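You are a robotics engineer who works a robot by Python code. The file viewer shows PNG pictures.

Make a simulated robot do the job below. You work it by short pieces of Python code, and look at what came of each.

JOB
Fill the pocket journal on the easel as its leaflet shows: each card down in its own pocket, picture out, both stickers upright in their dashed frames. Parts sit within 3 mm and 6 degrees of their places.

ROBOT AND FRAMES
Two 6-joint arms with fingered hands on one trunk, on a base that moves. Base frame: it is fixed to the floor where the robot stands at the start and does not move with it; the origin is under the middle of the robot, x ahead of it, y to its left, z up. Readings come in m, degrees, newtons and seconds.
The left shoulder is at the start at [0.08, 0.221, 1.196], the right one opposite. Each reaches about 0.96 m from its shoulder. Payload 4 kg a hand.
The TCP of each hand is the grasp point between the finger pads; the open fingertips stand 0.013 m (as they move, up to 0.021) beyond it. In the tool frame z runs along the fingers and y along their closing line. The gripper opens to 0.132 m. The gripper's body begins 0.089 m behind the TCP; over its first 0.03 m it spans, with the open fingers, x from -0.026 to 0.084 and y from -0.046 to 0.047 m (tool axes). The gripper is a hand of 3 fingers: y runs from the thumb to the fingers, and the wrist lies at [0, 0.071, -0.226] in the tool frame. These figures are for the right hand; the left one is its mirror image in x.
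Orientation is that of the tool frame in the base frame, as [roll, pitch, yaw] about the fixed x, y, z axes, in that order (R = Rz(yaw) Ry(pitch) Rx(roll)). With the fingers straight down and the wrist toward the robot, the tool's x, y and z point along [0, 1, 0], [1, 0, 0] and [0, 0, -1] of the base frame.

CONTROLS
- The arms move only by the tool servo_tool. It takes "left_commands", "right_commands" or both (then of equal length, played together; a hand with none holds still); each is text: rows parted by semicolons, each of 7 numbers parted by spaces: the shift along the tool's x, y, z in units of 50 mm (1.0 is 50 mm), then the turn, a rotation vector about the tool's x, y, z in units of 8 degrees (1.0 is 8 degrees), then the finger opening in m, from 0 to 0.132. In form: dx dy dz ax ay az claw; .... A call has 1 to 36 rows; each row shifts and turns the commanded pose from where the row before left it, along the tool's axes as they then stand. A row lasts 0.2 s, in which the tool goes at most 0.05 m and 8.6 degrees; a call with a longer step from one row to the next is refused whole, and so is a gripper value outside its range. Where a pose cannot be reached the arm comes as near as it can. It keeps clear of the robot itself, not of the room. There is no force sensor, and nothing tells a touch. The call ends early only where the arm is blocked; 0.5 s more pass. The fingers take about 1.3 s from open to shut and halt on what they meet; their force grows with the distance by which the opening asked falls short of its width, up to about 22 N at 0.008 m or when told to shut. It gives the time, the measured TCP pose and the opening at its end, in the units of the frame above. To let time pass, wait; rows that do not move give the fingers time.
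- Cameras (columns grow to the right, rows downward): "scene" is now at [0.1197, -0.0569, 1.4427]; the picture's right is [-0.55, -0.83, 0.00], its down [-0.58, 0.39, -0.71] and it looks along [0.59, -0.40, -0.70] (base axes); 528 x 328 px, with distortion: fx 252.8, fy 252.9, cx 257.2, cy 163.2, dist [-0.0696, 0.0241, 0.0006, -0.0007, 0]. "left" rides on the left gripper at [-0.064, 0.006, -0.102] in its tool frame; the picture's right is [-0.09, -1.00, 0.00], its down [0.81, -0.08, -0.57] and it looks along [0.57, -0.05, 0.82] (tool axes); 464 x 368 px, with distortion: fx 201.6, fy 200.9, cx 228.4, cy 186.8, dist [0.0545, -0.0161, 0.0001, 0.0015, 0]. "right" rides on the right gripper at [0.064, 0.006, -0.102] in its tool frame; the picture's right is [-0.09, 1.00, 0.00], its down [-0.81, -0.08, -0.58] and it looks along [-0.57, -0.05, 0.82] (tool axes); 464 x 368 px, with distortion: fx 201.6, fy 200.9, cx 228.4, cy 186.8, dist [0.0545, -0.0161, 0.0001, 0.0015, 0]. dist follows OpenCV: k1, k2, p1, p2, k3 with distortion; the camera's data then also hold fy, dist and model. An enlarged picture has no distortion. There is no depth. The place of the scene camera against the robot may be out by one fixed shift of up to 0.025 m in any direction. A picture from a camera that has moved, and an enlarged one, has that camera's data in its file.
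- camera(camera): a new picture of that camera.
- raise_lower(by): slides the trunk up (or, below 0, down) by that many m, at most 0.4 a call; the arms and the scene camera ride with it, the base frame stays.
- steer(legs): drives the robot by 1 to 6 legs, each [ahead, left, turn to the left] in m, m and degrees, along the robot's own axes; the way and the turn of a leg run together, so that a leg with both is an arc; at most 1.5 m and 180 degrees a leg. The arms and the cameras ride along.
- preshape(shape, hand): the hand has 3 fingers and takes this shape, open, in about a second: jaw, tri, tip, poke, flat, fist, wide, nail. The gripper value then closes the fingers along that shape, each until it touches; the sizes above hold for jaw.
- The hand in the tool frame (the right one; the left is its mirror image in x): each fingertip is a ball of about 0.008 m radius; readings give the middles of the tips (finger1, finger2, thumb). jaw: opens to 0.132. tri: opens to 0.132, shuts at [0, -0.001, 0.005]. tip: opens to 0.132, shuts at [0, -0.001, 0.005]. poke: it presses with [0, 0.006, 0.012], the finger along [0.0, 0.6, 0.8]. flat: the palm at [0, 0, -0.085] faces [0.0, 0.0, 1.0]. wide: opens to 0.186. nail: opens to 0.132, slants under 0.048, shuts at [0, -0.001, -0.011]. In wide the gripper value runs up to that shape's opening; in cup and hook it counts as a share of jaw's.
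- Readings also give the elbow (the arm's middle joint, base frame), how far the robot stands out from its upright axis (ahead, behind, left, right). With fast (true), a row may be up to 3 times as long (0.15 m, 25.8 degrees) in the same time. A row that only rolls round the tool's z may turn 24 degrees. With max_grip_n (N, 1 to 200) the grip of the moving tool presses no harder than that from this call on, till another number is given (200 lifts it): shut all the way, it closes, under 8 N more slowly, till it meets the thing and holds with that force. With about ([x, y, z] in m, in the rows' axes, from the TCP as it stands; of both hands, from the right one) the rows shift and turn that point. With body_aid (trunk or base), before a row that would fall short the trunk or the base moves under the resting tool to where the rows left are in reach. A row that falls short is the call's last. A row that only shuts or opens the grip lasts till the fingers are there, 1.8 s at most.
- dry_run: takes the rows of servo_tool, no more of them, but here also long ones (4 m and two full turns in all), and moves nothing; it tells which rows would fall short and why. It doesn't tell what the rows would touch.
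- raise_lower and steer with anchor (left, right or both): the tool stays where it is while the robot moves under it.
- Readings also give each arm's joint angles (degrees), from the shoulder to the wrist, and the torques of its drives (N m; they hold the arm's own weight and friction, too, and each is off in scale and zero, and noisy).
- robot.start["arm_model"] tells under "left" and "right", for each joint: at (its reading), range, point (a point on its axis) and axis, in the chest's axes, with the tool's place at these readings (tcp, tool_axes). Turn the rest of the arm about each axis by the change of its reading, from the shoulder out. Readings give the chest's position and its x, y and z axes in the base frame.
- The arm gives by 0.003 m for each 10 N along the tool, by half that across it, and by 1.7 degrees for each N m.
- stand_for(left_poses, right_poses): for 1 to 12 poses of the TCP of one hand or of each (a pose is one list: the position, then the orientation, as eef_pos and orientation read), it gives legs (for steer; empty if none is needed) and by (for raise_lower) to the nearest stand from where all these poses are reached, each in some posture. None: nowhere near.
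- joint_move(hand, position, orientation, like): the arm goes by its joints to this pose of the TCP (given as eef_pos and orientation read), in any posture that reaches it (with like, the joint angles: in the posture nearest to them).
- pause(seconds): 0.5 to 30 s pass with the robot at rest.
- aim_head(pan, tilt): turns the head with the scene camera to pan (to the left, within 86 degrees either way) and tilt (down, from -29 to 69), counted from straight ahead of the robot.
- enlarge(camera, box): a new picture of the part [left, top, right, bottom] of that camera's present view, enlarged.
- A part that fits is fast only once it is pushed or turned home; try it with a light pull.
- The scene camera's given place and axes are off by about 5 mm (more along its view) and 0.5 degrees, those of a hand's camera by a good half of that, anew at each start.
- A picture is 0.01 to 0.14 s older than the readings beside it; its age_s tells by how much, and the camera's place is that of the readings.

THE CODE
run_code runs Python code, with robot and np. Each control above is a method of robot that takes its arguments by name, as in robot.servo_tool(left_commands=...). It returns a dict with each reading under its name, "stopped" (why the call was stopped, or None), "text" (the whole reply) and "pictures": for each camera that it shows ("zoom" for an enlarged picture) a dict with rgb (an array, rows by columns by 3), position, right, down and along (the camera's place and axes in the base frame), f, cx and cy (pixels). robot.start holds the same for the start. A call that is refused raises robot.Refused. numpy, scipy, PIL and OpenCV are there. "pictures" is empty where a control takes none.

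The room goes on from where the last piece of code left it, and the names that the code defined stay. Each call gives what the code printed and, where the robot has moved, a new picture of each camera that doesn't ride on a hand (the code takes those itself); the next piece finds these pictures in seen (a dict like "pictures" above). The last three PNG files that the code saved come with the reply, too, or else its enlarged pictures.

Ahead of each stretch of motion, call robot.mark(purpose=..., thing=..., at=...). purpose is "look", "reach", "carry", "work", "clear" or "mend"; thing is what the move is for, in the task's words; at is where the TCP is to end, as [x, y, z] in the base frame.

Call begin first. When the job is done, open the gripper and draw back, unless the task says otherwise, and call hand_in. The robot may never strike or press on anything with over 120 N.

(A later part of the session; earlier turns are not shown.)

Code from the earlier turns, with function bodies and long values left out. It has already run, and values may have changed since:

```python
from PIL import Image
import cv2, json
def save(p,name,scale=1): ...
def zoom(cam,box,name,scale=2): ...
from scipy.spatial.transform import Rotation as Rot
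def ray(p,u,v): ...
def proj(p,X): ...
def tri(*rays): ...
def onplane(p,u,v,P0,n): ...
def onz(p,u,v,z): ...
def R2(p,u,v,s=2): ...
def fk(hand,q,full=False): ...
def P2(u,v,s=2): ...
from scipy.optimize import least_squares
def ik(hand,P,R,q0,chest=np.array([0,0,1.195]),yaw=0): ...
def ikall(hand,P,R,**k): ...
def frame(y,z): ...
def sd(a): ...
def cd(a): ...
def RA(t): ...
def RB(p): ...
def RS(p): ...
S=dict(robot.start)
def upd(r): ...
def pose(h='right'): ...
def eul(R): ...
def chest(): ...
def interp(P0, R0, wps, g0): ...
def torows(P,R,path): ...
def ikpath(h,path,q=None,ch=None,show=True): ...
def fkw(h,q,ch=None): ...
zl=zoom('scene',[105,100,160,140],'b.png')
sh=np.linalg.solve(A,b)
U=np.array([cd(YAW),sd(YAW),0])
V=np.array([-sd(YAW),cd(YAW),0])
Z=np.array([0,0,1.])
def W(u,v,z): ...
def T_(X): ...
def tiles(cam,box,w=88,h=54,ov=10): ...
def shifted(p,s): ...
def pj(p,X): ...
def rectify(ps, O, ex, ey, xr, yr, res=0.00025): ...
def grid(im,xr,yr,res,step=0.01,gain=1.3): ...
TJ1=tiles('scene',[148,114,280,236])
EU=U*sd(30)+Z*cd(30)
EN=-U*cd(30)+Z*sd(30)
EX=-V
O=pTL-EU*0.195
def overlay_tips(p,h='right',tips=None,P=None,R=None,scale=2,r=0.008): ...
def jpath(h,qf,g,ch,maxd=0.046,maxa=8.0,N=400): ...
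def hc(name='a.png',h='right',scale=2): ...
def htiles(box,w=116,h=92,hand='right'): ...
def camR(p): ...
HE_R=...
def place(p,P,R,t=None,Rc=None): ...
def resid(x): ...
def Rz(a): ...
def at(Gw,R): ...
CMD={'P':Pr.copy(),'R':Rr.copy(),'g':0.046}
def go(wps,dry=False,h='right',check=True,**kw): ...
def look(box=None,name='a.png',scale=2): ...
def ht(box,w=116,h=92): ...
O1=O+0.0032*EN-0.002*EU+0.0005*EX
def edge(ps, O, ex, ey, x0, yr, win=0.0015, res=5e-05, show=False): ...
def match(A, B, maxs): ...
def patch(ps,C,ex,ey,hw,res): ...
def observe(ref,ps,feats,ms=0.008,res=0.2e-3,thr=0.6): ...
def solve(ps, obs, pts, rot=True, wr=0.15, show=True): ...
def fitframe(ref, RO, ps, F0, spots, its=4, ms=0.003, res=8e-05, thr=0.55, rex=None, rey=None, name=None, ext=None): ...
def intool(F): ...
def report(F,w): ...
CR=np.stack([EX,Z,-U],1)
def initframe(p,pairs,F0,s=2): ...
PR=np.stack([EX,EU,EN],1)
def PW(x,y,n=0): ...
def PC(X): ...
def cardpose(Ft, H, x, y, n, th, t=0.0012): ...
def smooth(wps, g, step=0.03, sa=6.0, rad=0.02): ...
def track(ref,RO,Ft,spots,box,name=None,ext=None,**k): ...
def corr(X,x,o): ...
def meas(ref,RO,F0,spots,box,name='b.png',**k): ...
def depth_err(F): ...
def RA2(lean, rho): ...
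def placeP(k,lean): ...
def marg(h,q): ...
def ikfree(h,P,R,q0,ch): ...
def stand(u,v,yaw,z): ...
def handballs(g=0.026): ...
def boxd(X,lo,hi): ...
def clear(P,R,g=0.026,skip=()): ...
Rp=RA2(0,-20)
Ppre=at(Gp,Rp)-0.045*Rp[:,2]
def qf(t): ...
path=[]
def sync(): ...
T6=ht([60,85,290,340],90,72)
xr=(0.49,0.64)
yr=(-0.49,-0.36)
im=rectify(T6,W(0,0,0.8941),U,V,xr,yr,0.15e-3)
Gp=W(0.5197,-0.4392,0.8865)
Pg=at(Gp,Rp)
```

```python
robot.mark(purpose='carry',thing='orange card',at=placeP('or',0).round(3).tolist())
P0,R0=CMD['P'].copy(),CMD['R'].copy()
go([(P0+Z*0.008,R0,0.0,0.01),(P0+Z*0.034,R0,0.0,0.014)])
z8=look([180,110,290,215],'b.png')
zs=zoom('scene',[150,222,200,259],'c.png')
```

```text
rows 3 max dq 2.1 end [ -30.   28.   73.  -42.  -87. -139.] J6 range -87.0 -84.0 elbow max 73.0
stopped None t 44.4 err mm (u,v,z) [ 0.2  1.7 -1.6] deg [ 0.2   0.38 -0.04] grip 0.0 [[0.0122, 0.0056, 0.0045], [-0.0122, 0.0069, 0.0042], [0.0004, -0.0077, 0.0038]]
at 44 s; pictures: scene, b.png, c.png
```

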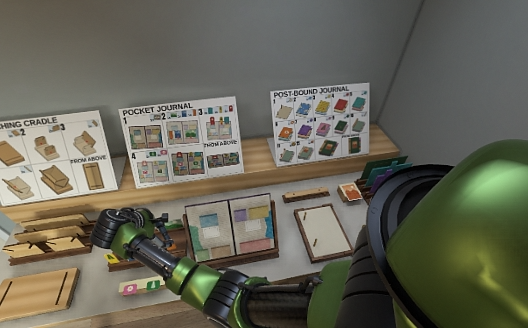

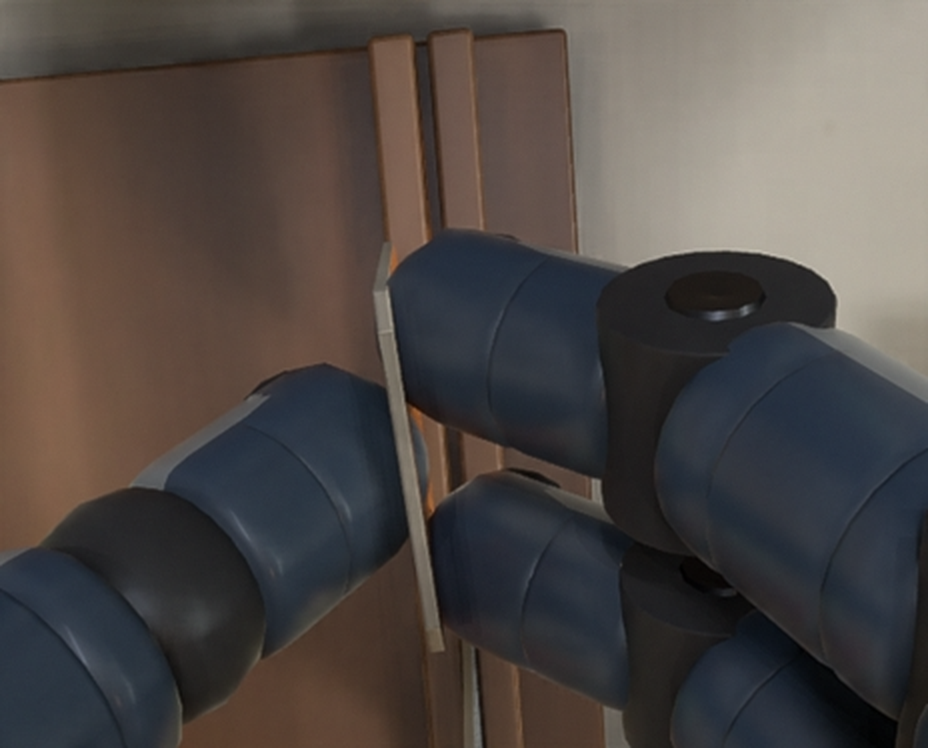

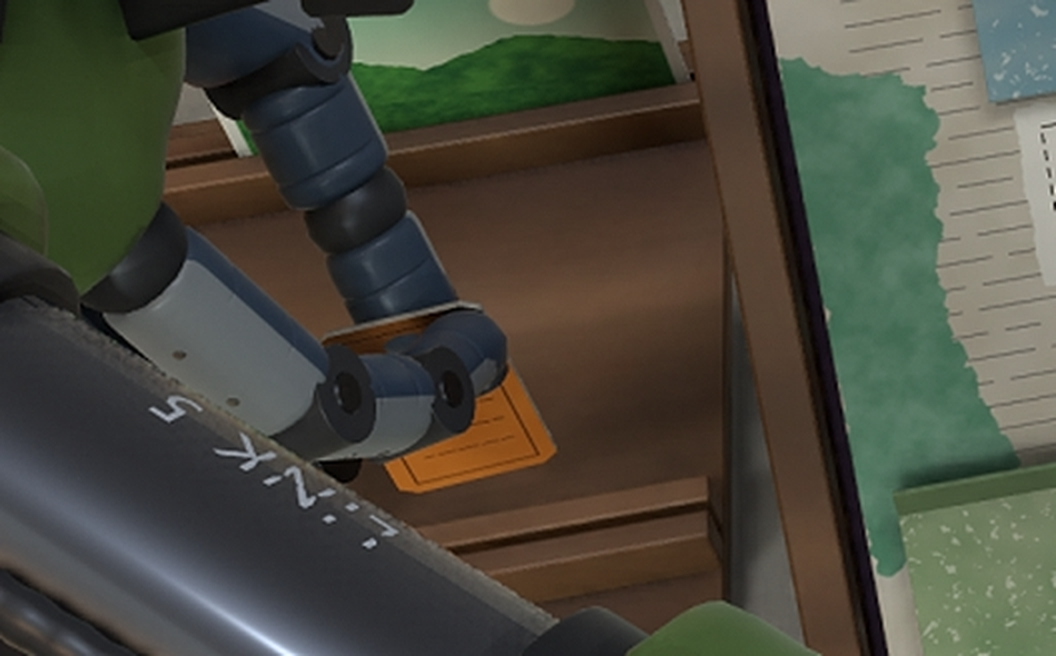

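```python
def fitpts(views,F0,H=None,show=True):
    # views: list of (picture, [(card point (x,y,z or with H), pixel at 2x)], free_shift)
    def f(x):
        Oc=F0[0]+x[:3];Rm=Rot.from_rotvec(x[3:6]).as_matrix()@F0[1];out=[]
        for p,prs,free in views:
            for L,uv in prs:
                o,d=R2(p,*uv); X=Oc+Rm@np.array(L(x[9]) if callable(L) else L)
                out.append(np.cross(X-o-(x[6:9] if free else 0),d)*1000/(0.25 if free else 0.08))
        return np.r_[np.concatenate(out),x[6:9]*1000/4,x[3:6]*2,(x[9]-H)*1000/2]
    s=least_squares(f,np.r_[np.zeros(9),H],x_scale=[1e-3]*3+[1e-2]*3+[1e-3]*4,loss='soft_l1'); x=s.x
    F=(F0[0]+x[:3],Rot.from_rotvec(x[3:6]).as_matrix()@F0[1])
    if show: print('res',np.linalg.norm(s.fun[:-7].reshape(-1,3),axis=1).round(1),'scene shift',(T_(x[6:9])*1000).round(1),'H',round(x[9]*1000,1)); say(F)
    return F,x[9]
def say(F): print('top',T_(F[0]),'lean back %.1f'%np.degrees(np.arcsin(F[1][:,1]@U)),'roll left %.1f'%np.degrees(np.arcsin(F[1][:,1]@V)),'yaw %.1f'%np.degrees(np.arcsin(F[1][:,0]@U))); report(F,0)
shR=Rz(-6.6)@(sh+W(-0.003,-0.001,-0.001))
def scn(box,name=None,scale=2):
    z=robot.enlarge(camera='scene',box=box)['pictures']['zoom']
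    if name: save(z,name,scale)
    return shifted(z,Rz(S['robot x, y, heading'][2])@shR)
z8=look([205,132,255,205],'a.png'); zs8=scn([158,230,188,254],'b.png')
```

```text
at 44 s; pictures: a.png, b.png
```

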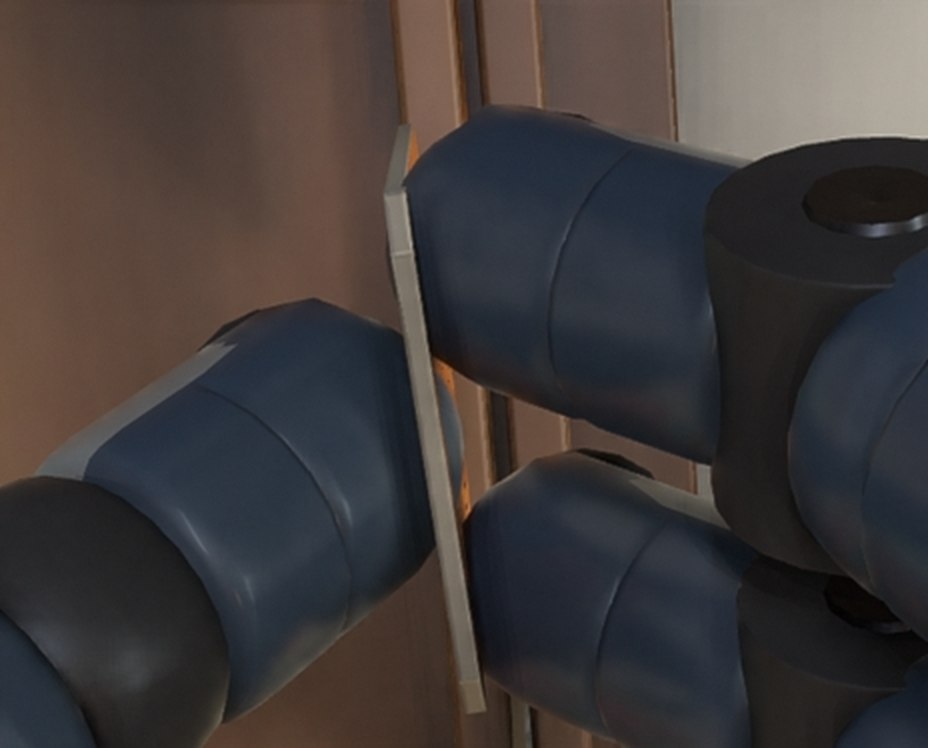

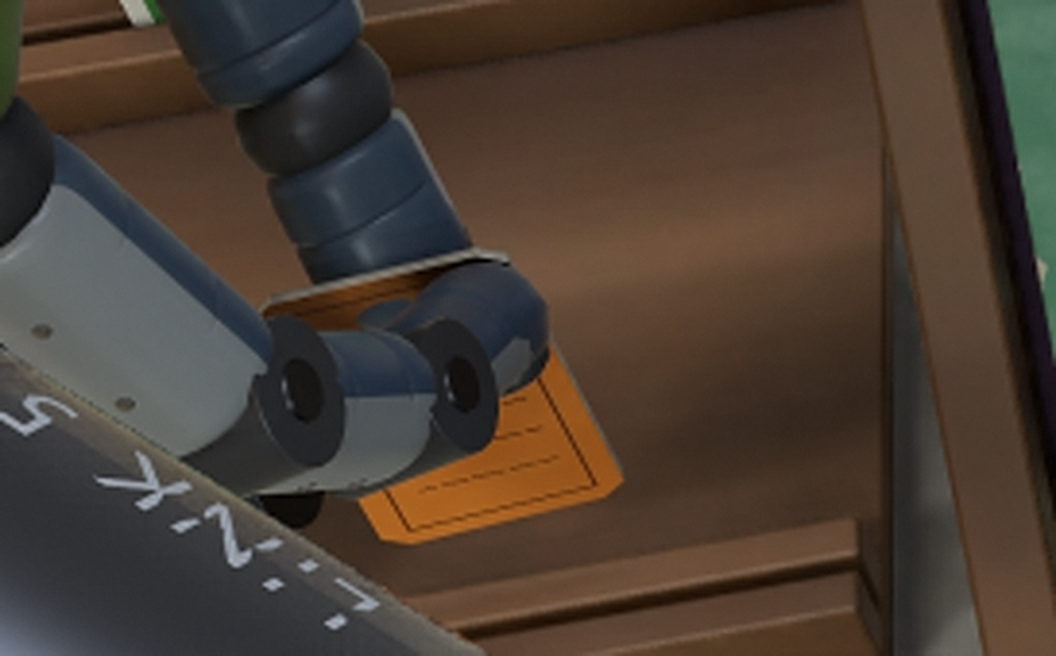

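```python
t=-0.0012
vh=[((0.015,-0.003,0),(405,191)),((0.015,-0.003,t),(385,193)),((0.012,0,0),(412,253)),((0.012,0,t),(392,255)),((-0.012,0,0),(479,679)),((-0.012,0,t),(460,682)),((-0.015,-0.003,0),(485,710)),((-0.015,-0.003,t),(468,713)),(lambda H:(0.015,-H+0.003,0),(412,125)),(lambda H:(0.015,-H+0.003,t),(399,125))]
vs=[((0.012,0,0),(476,258)),((-0.012,0,0),(274,305)),(lambda H:(0.015,-H+0.003,0),(622,479)),(lambda H:(0.012,-H,0),(606,496)),(lambda H:(-0.012,-H,0),(411,545)),(lambda H:(-0.015,-H+0.003,0),(381,539))]
F,H=fitpts([(z8,vh,False),(zs8,vs,True)],(W(0.519,-0.439,0.928),CR),0.062)
Ft=intool(F); print(Ft)
```

```text
res [0.5 1.2 1.2 0.7 1.  0.8 1.2 1.5 1.5 1.3 0.9 1.3 1.1 0.3 0.8 0.3] scene shift [-2.9  2.4  1. ] H 65.4
top [ 0.5188 -0.4394  0.9314] lean back -2.3 roll left 0.4 yaw 3.6
f1 ball centre in card axes (right,up,out) mm [10.9 -6.6  6.2]
f2 ball centre in card axes (right,up,out) mm [-12.3 -14.5   6.3]
th ball centre in card axes (right,up,out) mm [  0.4 -10.5  -7.7]
(array([ 0.0039,  0.0004, -0.0057]), array([[ 0.9409,  0.3354,  0.0462],
       [-0.0634,  0.0407,  0.9972],
       [ 0.3326, -0.9412,  0.0595]]))
at 44 s; pictures: none, as the robot has not moved
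```

```python
H=0.064
fix=lambda prs:[(L(H) if callable(L) else L,uv) for L,uv in prs]
F,_=fitpts([(z8,fix(vh),False),(zs8,fix(vs),True)],(W(0.519,-0.439,0.928),CR),H); Ft=intool(F)
PO=O1+W(0.0022,0.0012,0)
def clr2(P,R,g=0.0):
    C,r=handballs(g); Xp=PC(P+C@R.T); return (Xp[:3,2]-r[:3])*1000,(Xp[2,:2]*1000).round(0)
for th in (28,30,32):
    Pi,Ri=cardpose(Ft,H,0.026,0.037,0.0003,th); print(th,clr2(Pi,Ri),clear(Pi,Ri,0.0,skip=('or',)))
Pa,Ra=cardpose(Ft,H,0.026,0.054,0.010,31)
P0,R0=CMD['P'].copy(),CMD['R'].copy()
Pm=Pa+V*((P0-Pa)@V-0.012)+0.004*EN
path=smooth([(Pm,Ra),(Pa,Ra)],0.0,step=0.028,rad=0.03)
for P,R,g in path:
    lo=P+R@(Ft[0]+Ft[1]@[0.015,-H,0]); print((PC(lo)*1000).round(0),clear(P,R,0.0,skip=('or',)))
_=go(path,dry=True)
```

```text
res [0.4 1.4 1.  0.9 1.  0.8 1.2 1.4 2.  0.9 2.  2.1 1.1 0.6 1.2 0.8] scene shift [-1.   3.2 -1.3] H 64.0
top [ 0.5188 -0.4394  0.9315] lean back -2.3 roll left 0.5 yaw 3.7
f1 ball centre in card axes (right,up,out) mm [10.9 -6.7  6.2]
f2 ball centre in card axes (right,up,out) mm [-12.3 -14.5   6.3]
th ball centre in card axes (right,up,out) mm [  0.4 -10.5  -7.7]
28 (array([10.8255,  3.7573, -3.6775]), array([ 12., 144.])) ('page', -3.7, 2)
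30 (array([12.5717,  6.194 ,  0.06  ]), array([ 12., 144.])) ('page', 0.1, 2)
32 (array([14.2931,  8.6126,  3.7843]), array([ 12., 143.])) ('page', 3.8, 2)
[-59.  37. -40.] ('gray', 38.9, 4)
[-56.  43. -22.] ('page', 38.6, 8)
[-52.  49.   0.] ('page', 47.0, 8)
[-40.  53.  14.] ('page', 43.1, 1)
[-15.  53.  14.] ('page', 25.1, 1)
[ 8. 53. 12.] ('page', 13.6, 2)
[27. 53. 12.] ('page', 12.2, 2)
[41. 53. 11.] ('page', 11.6, 2)
rows 8 max dq 4.5 end [ -25.   14.  102.  -41.  -99. -150.] J6 range -100.0 -90.0 elbow max 102.0
every row is in reach
right fingertips at the last pose, as now bent (base frame): [[0.522, -0.502, 0.973], [0.52, -0.48, 0.965], [0.536, -0.49, 0.97]]
at 44 s; pictures: scene
```

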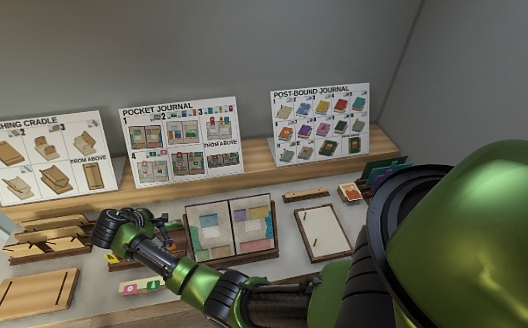

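```python
Pa,Ra=cardpose(Ft,H,0.026,0.054,0.009,32); Pm=Pa+V*((P0-Pa)@V-0.012)+0.005*EN
path=smooth([(Pm,Ra),(Pa,Ra)],0.0,step=0.028,rad=0.03)
go(path); sync()
h9=look(); z9=look([170,100,290,200],'b.png')
zs=scn([160,195,260,275],'c.png')
```

```text
rows 8 max dq 4.7 end [ -25.   14.  103.  -42.  -98. -149.] J6 range -99.0 -90.0 elbow max 103.0
stopped None t 46.5 err mm (u,v,z) [ 1.5  0.9 -0.8] deg [ 0.42  0.37 -0.37] grip 0.0 [[0.0122, 0.0056, 0.0045], [-0.0122, 0.0069, 0.0042], [0.0004, -0.0077, 0.0038]]
at 47 s; pictures: scene, a.png, b.png, c.png
```

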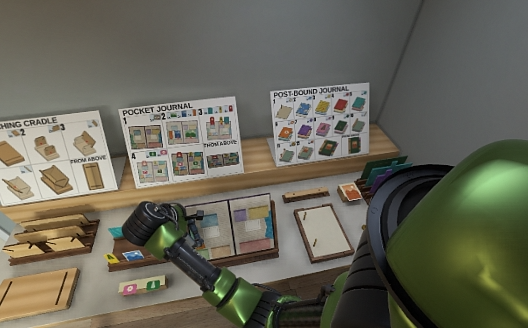

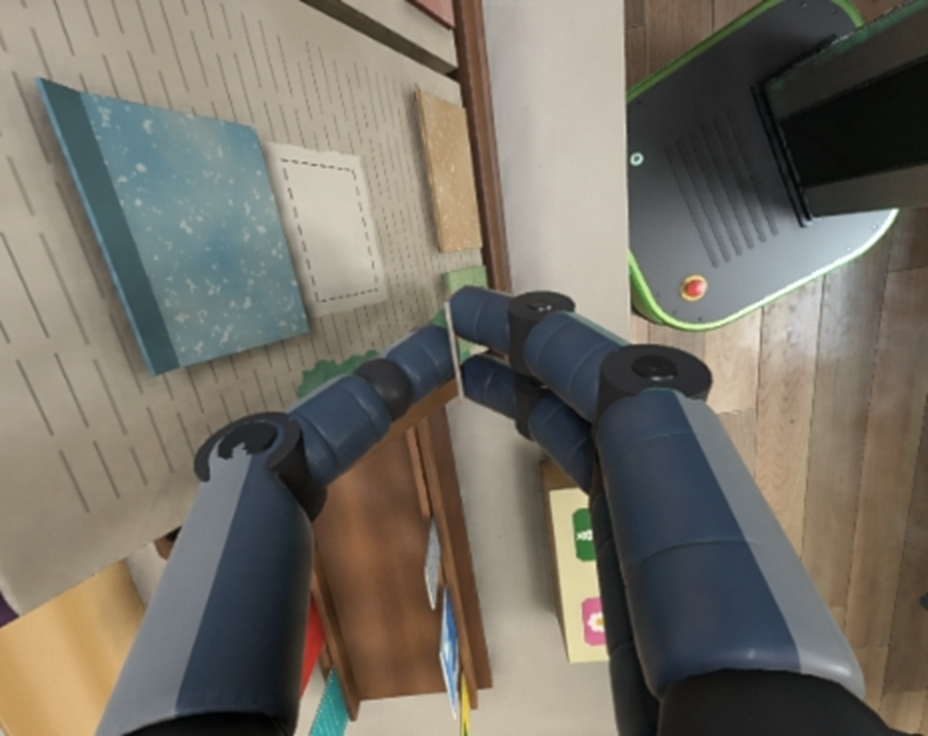

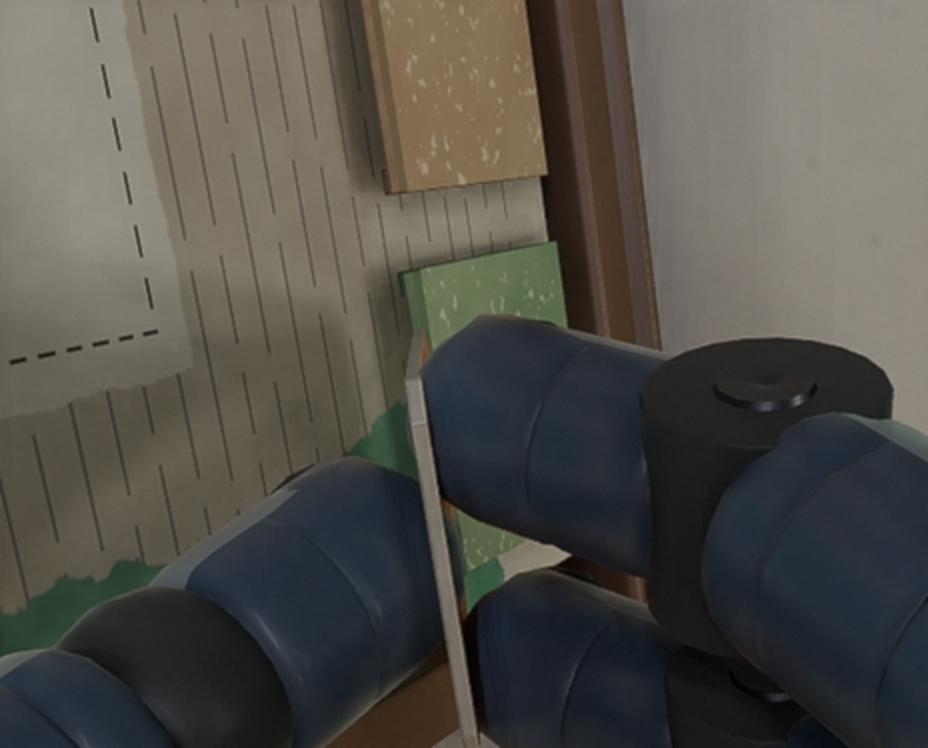

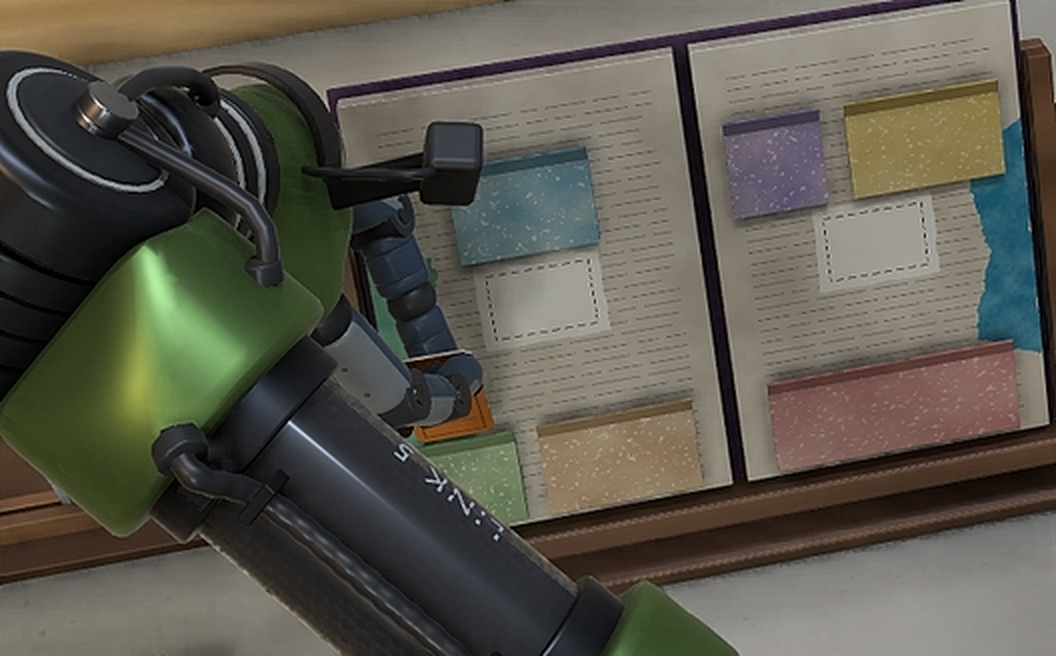

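```python
TJs=[shifted(p,sh) for p in TJ1]
def fitpage(ps,spots,F0=None,its=4,ms=0.004,res=0.16e-3,thr=0.6,show=True,wrot=3.0):
    Oc,Rm=F0 or (PO,PR0); o=ps[0]['position']
    for it in range(its):
        L=[];D=[];sc=[]
        for x,y,n,hw in spots:
            A=patch(TJs,O+PR0@[x,y,n],EX,EU,hw+ms,res); C=Oc+Rm@[x,y,n]; B=patch(ps,C,Rm[:,0],Rm[:,1],hw+ms,res)
            B=cv2.GaussianBlur(B,(0,0),1.2)
            dx,dy,s=match(A,B,int(round(ms/res))); sc.append(round(float(s),2))
            if s>thr:
                X=C+dx*res*Rm[:,0]-dy*res*Rm[:,1]; L.append([x,y,n]);D.append((X-o)/np.linalg.norm(X-o))
        L=np.array(L);D=np.array(D); Lm=L.mean(0); Cm=Oc+Rm@Lm
        def f(x):
            Rn=Rot.from_rotvec(x[3:]).as_matrix()@Rm
            return np.r_[np.cross(Cm+x[:3]+(L-Lm)@Rn.T-o,D).ravel()*1000,Rot.from_matrix(Rn@PR0.T).as_rotvec()*wrot*5]
        s=least_squares(f,np.zeros(6),loss='soft_l1',f_scale=0.12)
        Rm=Rot.from_rotvec(s.x[3:]).as_matrix()@Rm; Oc=Cm+s.x[:3]-Rm@Lm; ms=max(0.0015,ms*0.6)
    if show: print('page scores',sc,'res',np.linalg.norm(s.fun[:-3].reshape(-1,3),axis=1).round(2),'\n origin',T_(Oc),'turn deg (page axes)',np.degrees(PR0.T@Rot.from_matrix(Rm@PR0.T).as_rotvec()).round(2))
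    return Oc,Rm
PR0=PR.copy(); NP=0.004
spL=[(0.044,0.0845,0,0.005),(0.084,0.0845,0,0.005),(0.044,0.111,0,0.004),(0.084,0.111,0,0.004),(0.045,0.147,NP,0.006),(0.08,0.147,NP,0.006),(0.045,0.129,NP,0.006),(0.08,0.129,NP,0.006),(0.064,0.022,NP,0.008),(0.085,0.022,NP,0.008),(0.105,0.022,NP,0.008),(0.02,0.125,0,0.006)]
T9=ht([0,30,300,230])
PO,PR=fitpage(T9,spL)
xr=(-0.005,0.13);yr=(-0.005,0.17)
Image.fromarray(np.hstack([grid(rectify(TJs,O+NP*EN,EX,EU,xr,yr,0.2e-3),xr,yr,0.2e-3,0.01,1.2),grid(rectify(T9,PW(0,0,NP),PR[:,0],PR[:,1],xr,yr,0.2e-3),xr,yr,0.2e-3,0.01,1.1)])).save('a.png')
def cardinpage(Ft,H,w):
    for nm,L in (('lower left',(-w/2,-H,-0.0012)),('lower right',(w/2,-H,-0.0012)),('top mid',(0,0,-0.0012))):
        print(nm,(PC(CMD['P']+CMD['R']@(Ft[0]+Ft[1]@np.array(L)))*1000).round(1))
cardinpage(Ft,H,0.03); print('camera',PC(h9['position'])*1000)
zs9=scn([190,222,222,250],'b.png')
```

```text
page scores [0.93, 0.97, 0.78, 0.85, 0.9, 0.94, 0.84, 0.93, 0.93, 0.95, 0.95, 0.58] res [0.27 0.34 0.16 0.24 0.2  0.09 0.22 0.12 0.11 0.07 0.01] 
 origin [ 0.4615 -0.5171  0.8638] turn deg (page axes) [-0.03  0.12 -0.17]
lower left [ 8.5 54.1 10.6]
lower right [38.5 53.9 10.7]
top mid [ 23.7 108.4  44.3]
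camera [ 49.0805 199.2633 105.4819]
at 47 s; pictures: a.png, b.png
```

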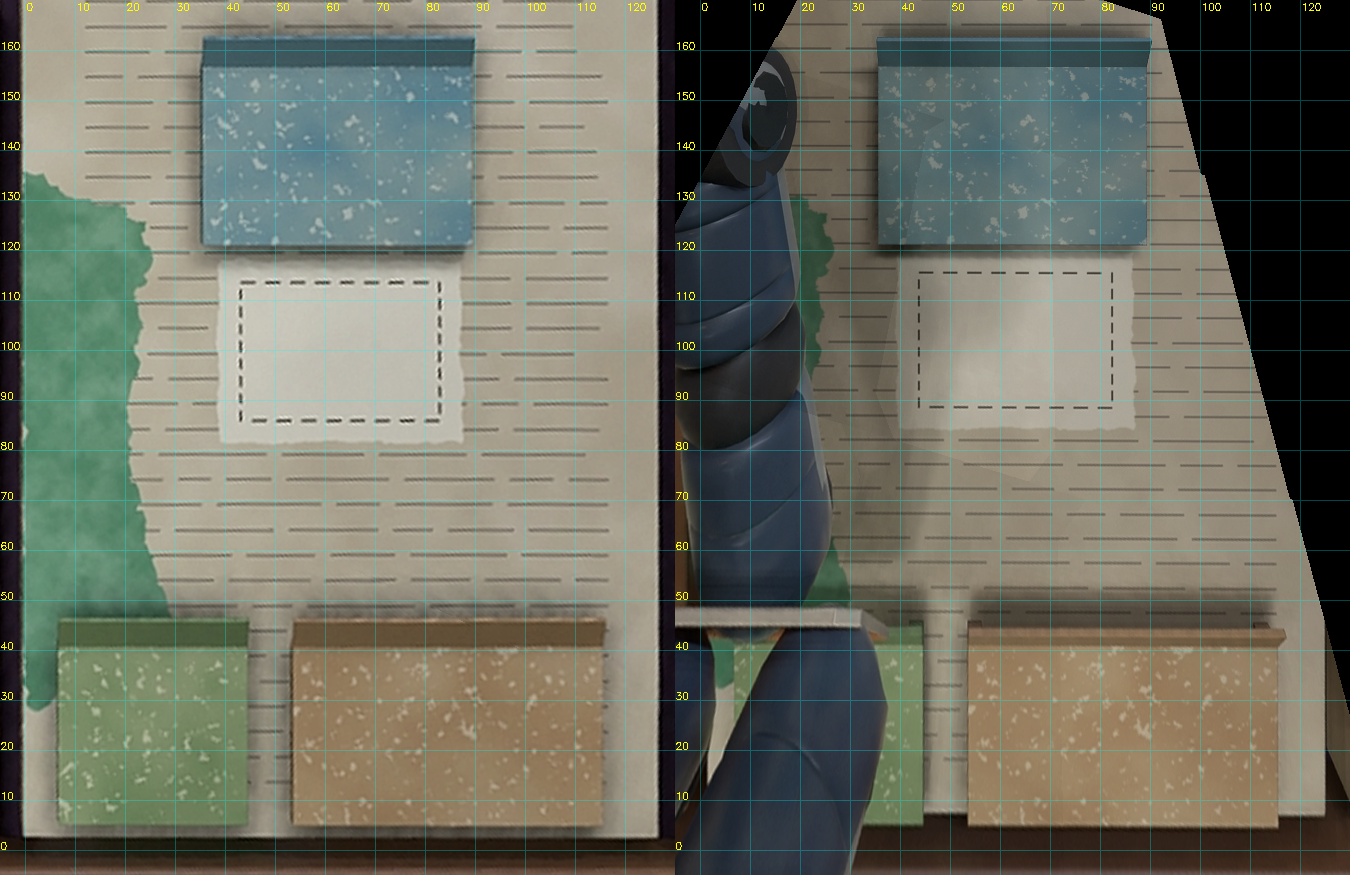

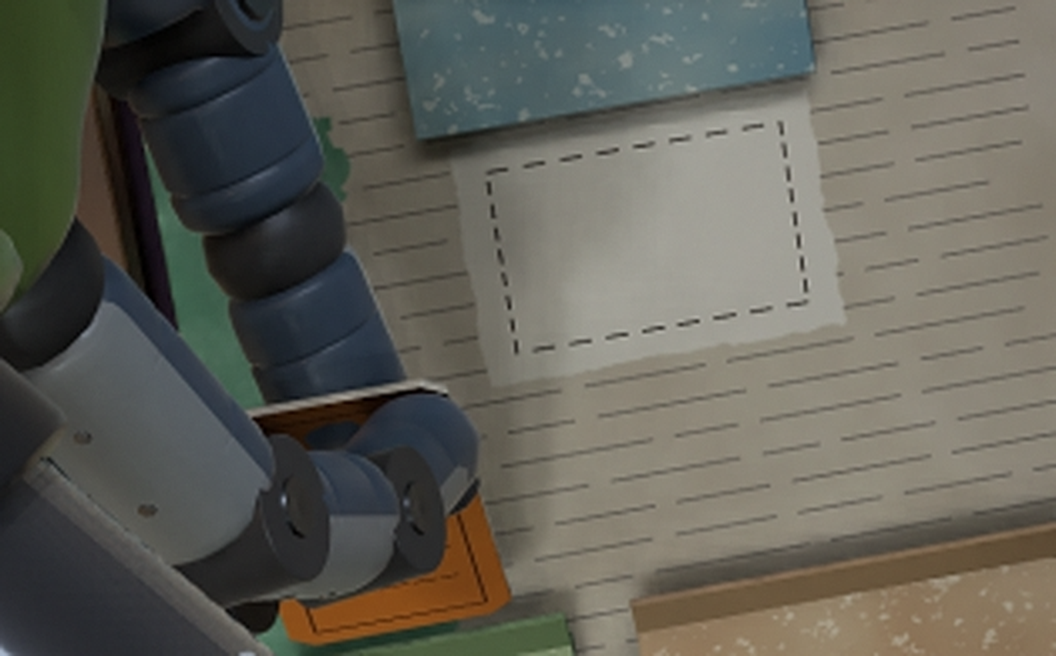

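```python
spR=[(0.178,0.0845,0,0.005),(0.218,0.0845,0,0.005),(0.178,0.111,0,0.004),(0.218,0.111,0,0.004),(0.162,0.139,NP,0.009),(0.205,0.139,NP,0.008),(0.24,0.139,NP,0.008),(0.16,0.022,NP,0.008),(0.198,0.022,NP,0.008),(0.235,0.022,NP,0.008)]
def sceneonpage(box,spots):
    zs=[scn(box)]; sv=fitpage(zs,spots,F0=(PO,PR),wrot=300,show=False)
    return sv[0]-PO
def scene_cal():
    ps=[scn(b) for b in ([190,195,280,251],[190,215,280,271])]
    Fo=fitpage(ps,spL+spR,F0=(PO,PR),ms=0.006,wrot=30,show=False); return Fo
def topage(p,Fo):
    # re-express a scene picture so that the page lies where the hand camera found it
    A=PR@Fo[1].T; q=dict(p); q['position']=PO+A@(p['position']-Fo[0])
    for k in('right','down','along'): q[k]=A@p[k]
    return q
Fo=scene_cal(); print(T_(Fo[0]-PO)*1000)
q=topage(zs9,Fo); Fw=(CMD['P']+CMD['R']@Ft[0],CMD['R']@Ft[1])
for nm,uv in (('LR chamfer up',(511,597)),('LR chamfer low',(494,614)),('LL chamfer low',(313,645)),('LL up',(290,636)),('TR',(420,387))):
    X=onplane(q,*P2(*uv),Fw[0],Fw[1][:,2]); print(nm,(PC(X)*1000).round(1),(Fw[1].T@(X-Fw[0])*1000).round(1))
```

```text
[ 2.5676 -3.22   -0.3575]
LR chamfer up [38.6 55.1 12.9] [ 15.1 -61.8  -0. ]
LR chamfer low [35.8 51.7 10.8] [ 12.2 -65.8   0. ]
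LL chamfer low [11.3 52.2 10.9] [-12.2 -65.5   0. ]
LL up [ 8.8 55.4 12.8] [-14.7 -61.8   0. ]
TR [ 35.6 107.2  45.1] [11.9 -0.6  0. ]
at 47 s; pictures: 256_zoom.png, 257_zoom.png
```

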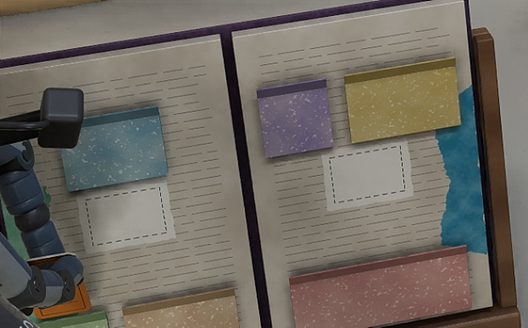

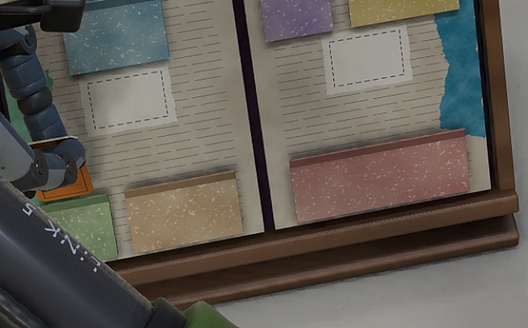

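```python
P1,R1=cardpose(Ft,H,0.0255,0.050,0.0012,32); P2_,R2_=cardpose(Ft,H,0.0255,0.0412,0.0004,32)
print(clr2(P2_,R2_))
robot.mark(purpose='carry',thing='orange card',at=P2_.round(3).tolist())
go([(P1,R1,0.0,0.006),(P2_,R2_,0.0,0.0035)])
z10=look([170,110,280,200],'a.png'); zs10=scn([190,228,222,256],'b.png')
T10=ht([0,30,300,230]); PO,PR=fitpage(T10,spL); cardinpage(Ft,H,0.03)
save(h9,'c.png',1)
```

```text
(array([14.3931,  8.7126,  3.8843]), array([ 12., 148.]))
rows 5 max dq 1.8 end [ -25.   13.  100.  -41.  -96. -148.] J6 range -97.0 -96.0 elbow max 101.0
stopped None t 47.9 err mm (u,v,z) [-1.3 -1.5  2.7] deg [-0.13 -0.21  0.2 ] grip 0.0 [[0.0122, 0.0056, 0.0045], [-0.0122, 0.0069, 0.0042], [0.0004, -0.0077, 0.0038]]
page scores [0.92, 0.97, 0.83, 0.84, 0.93, 0.93, 0.86, 0.92, 0.94, 0.95, 0.95, 0.31] res [0.24 0.32 0.14 0.21 0.22 0.11 0.23 0.13 0.11 0.07 0.02] 
 origin [ 0.4612 -0.5167  0.8626] turn deg (page axes) [-0.13  0.03 -0.36]
lower left [10.8 42.5  0.8]
lower right [40.8 42.6  0.7]
top mid [25.6 96.8 34.8]
at 48 s; pictures: scene, a.png, b.png, c.png
```

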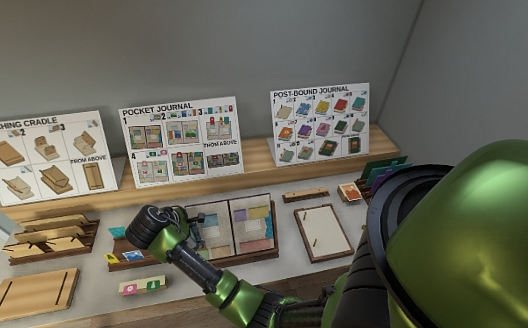

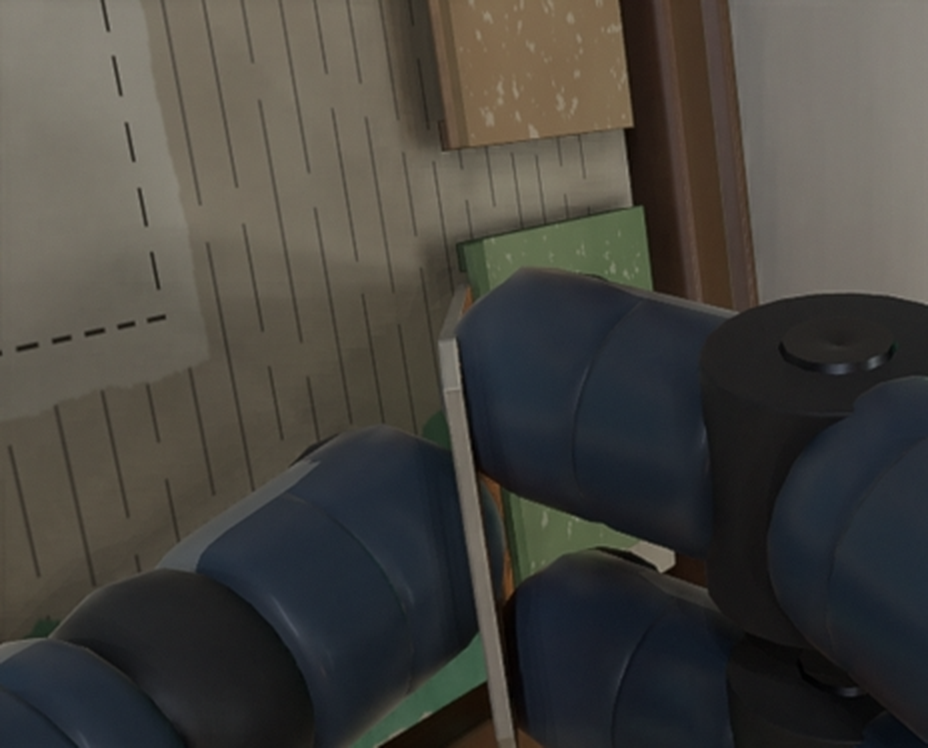

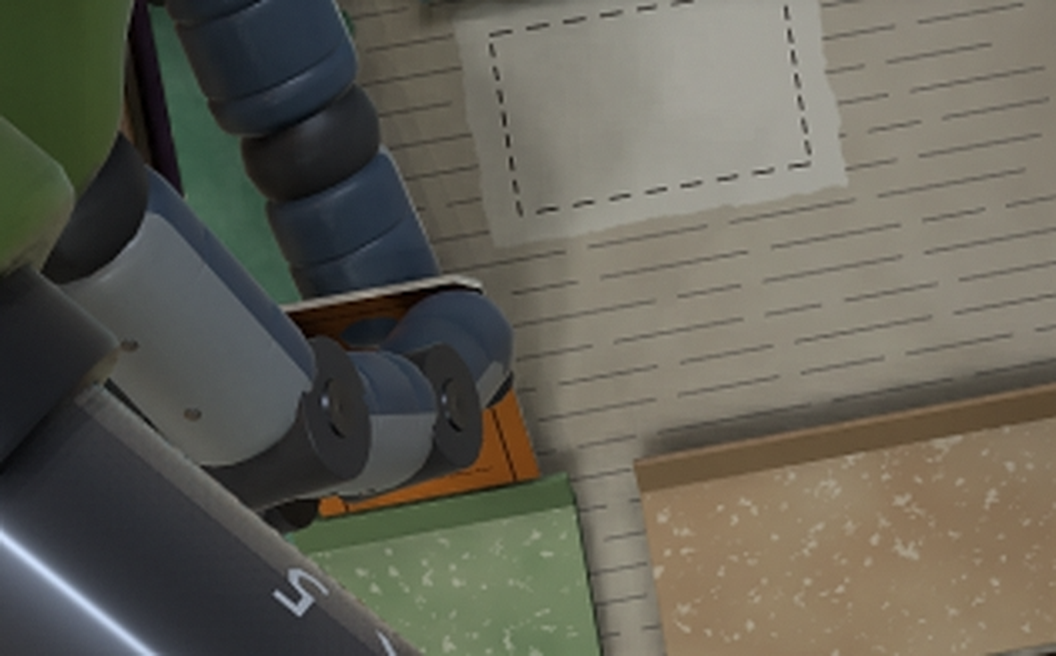

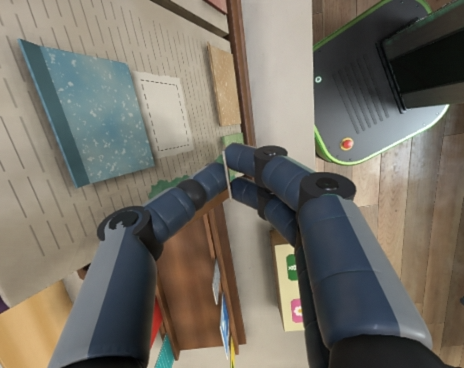

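```python
P0,R0=CMD['P'].copy(),CMD['R'].copy()
robot.mark(purpose='clear',thing='orange card',at=(P0+0.024*EU).round(3).tolist())
go([(P0-0.001*Z,R0,0.005,0.01),(P0+0.024*EU+0.001*EN,R0,0.005,0.005)])
z11=look([150,90,290,220],'a.png'); zs11=scn([185,222,235,265],'b.png')
```

```text
rows 6 max dq 1.4 end [ -24.   15.  101.  -41.  -97. -150.] J6 range -97.0 -96.0 elbow max 101.0
stopped None t 50.2 err mm (u,v,z) [-2.4 -0.9  1. ] deg [-0.12 -0.11  0.17] grip 0.0046 [[0.0118, 0.0104, 0.0056], [-0.0118, 0.0101, 0.005], [-0.0004, -0.0115, 0.005]]
at 50 s; pictures: scene, a.png, b.png
```

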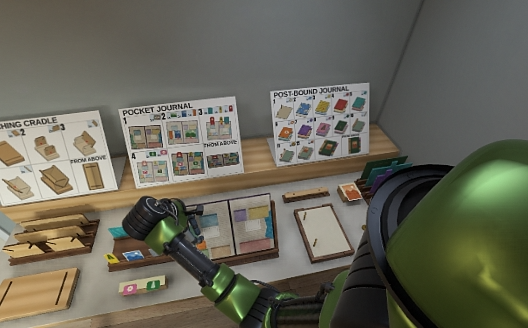

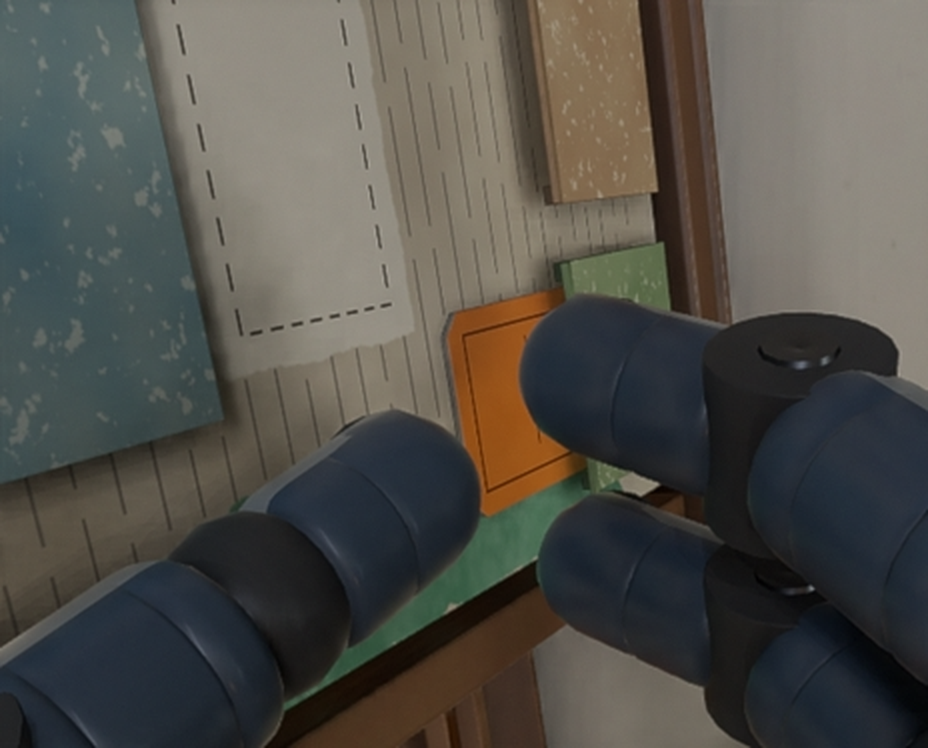

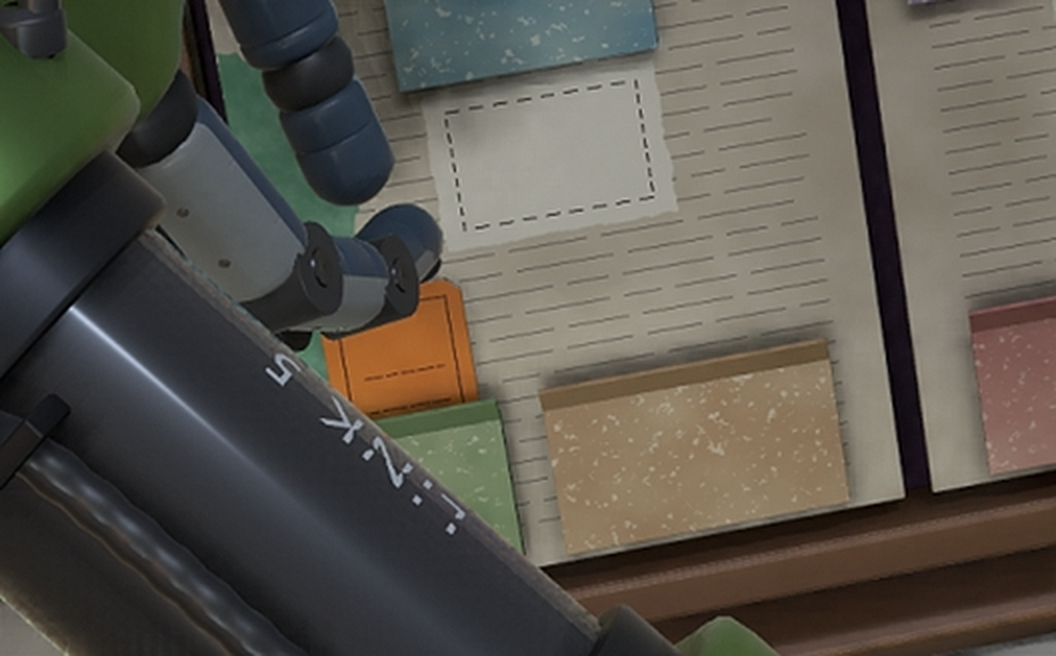

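```python
# leaflet picture -> page coordinates (cover corners)
src=np.float32([(234,186),(872,52),(1008,476),(399,631)])/2
res=0.25e-3; xr=(-0.02,0.28);yr=(-0.01,0.225)
def px(x,y): return ((x-xr[0])/res,(yr[1]-y)/res)
# use the pocket corners, which are known on the real page
a=np.float32([(389,336),(520,307),(645,279),(892,224),(741,526),(964,469),(417,608),(669,544),(358,253),(864,146)])/2
b=np.float32([px(*p) for p in [(0.0353,0.121),(0.0894,0.121),(0.1428,0.121),(0.2528,0.121),(0.1463,0.005),(0.2483,0.005),(0.0063,0.005),(0.1155,0.005),(0.0353,0.157),(0.2528,0.157)]])
Hm,_=cv2.findHomography(a,b); LEAF=cv2.warpPerspective(zl['rgb'],Hm,(1200,940),flags=cv2.INTER_CUBIC)
Image.fromarray(grid(LEAF,xr,yr,res,0.01,1.3)).save('a.png')
T11=ht([0,30,300,230]); PO,PR=fitpage(T11,spL)
xr=(-0.005,0.06);yr=(0.0,0.09)
Image.fromarray(grid(rectify(T11,PW(0,0,0.0012),PR[:,0],PR[:,1],xr,yr,0.12e-3),xr,yr,0.12e-3,0.005,1.1)).save('b.png')
xr=(-0.02,0.28);yr=(-0.01,0.225)
Image.fromarray(grid(rectify(TJs,O+NP*EN,EX,EU,xr,yr,res),xr,yr,res,0.01,1.3)).save('c.png')
```

```text
page scores [0.93, 0.96, 0.8, 0.84, 0.93, 0.93, 0.88, 0.93, 0.92, 0.94, 0.95, 0.28] res [0.3  0.4  0.22 0.32 0.23 0.09 0.23 0.11 0.13 0.08 0.02] 
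 origin [ 0.4623 -0.5171  0.864 ] turn deg (page axes) [-0.11  0.04 -0.39]
at 50 s; pictures: a.png, b.png, c.png
```

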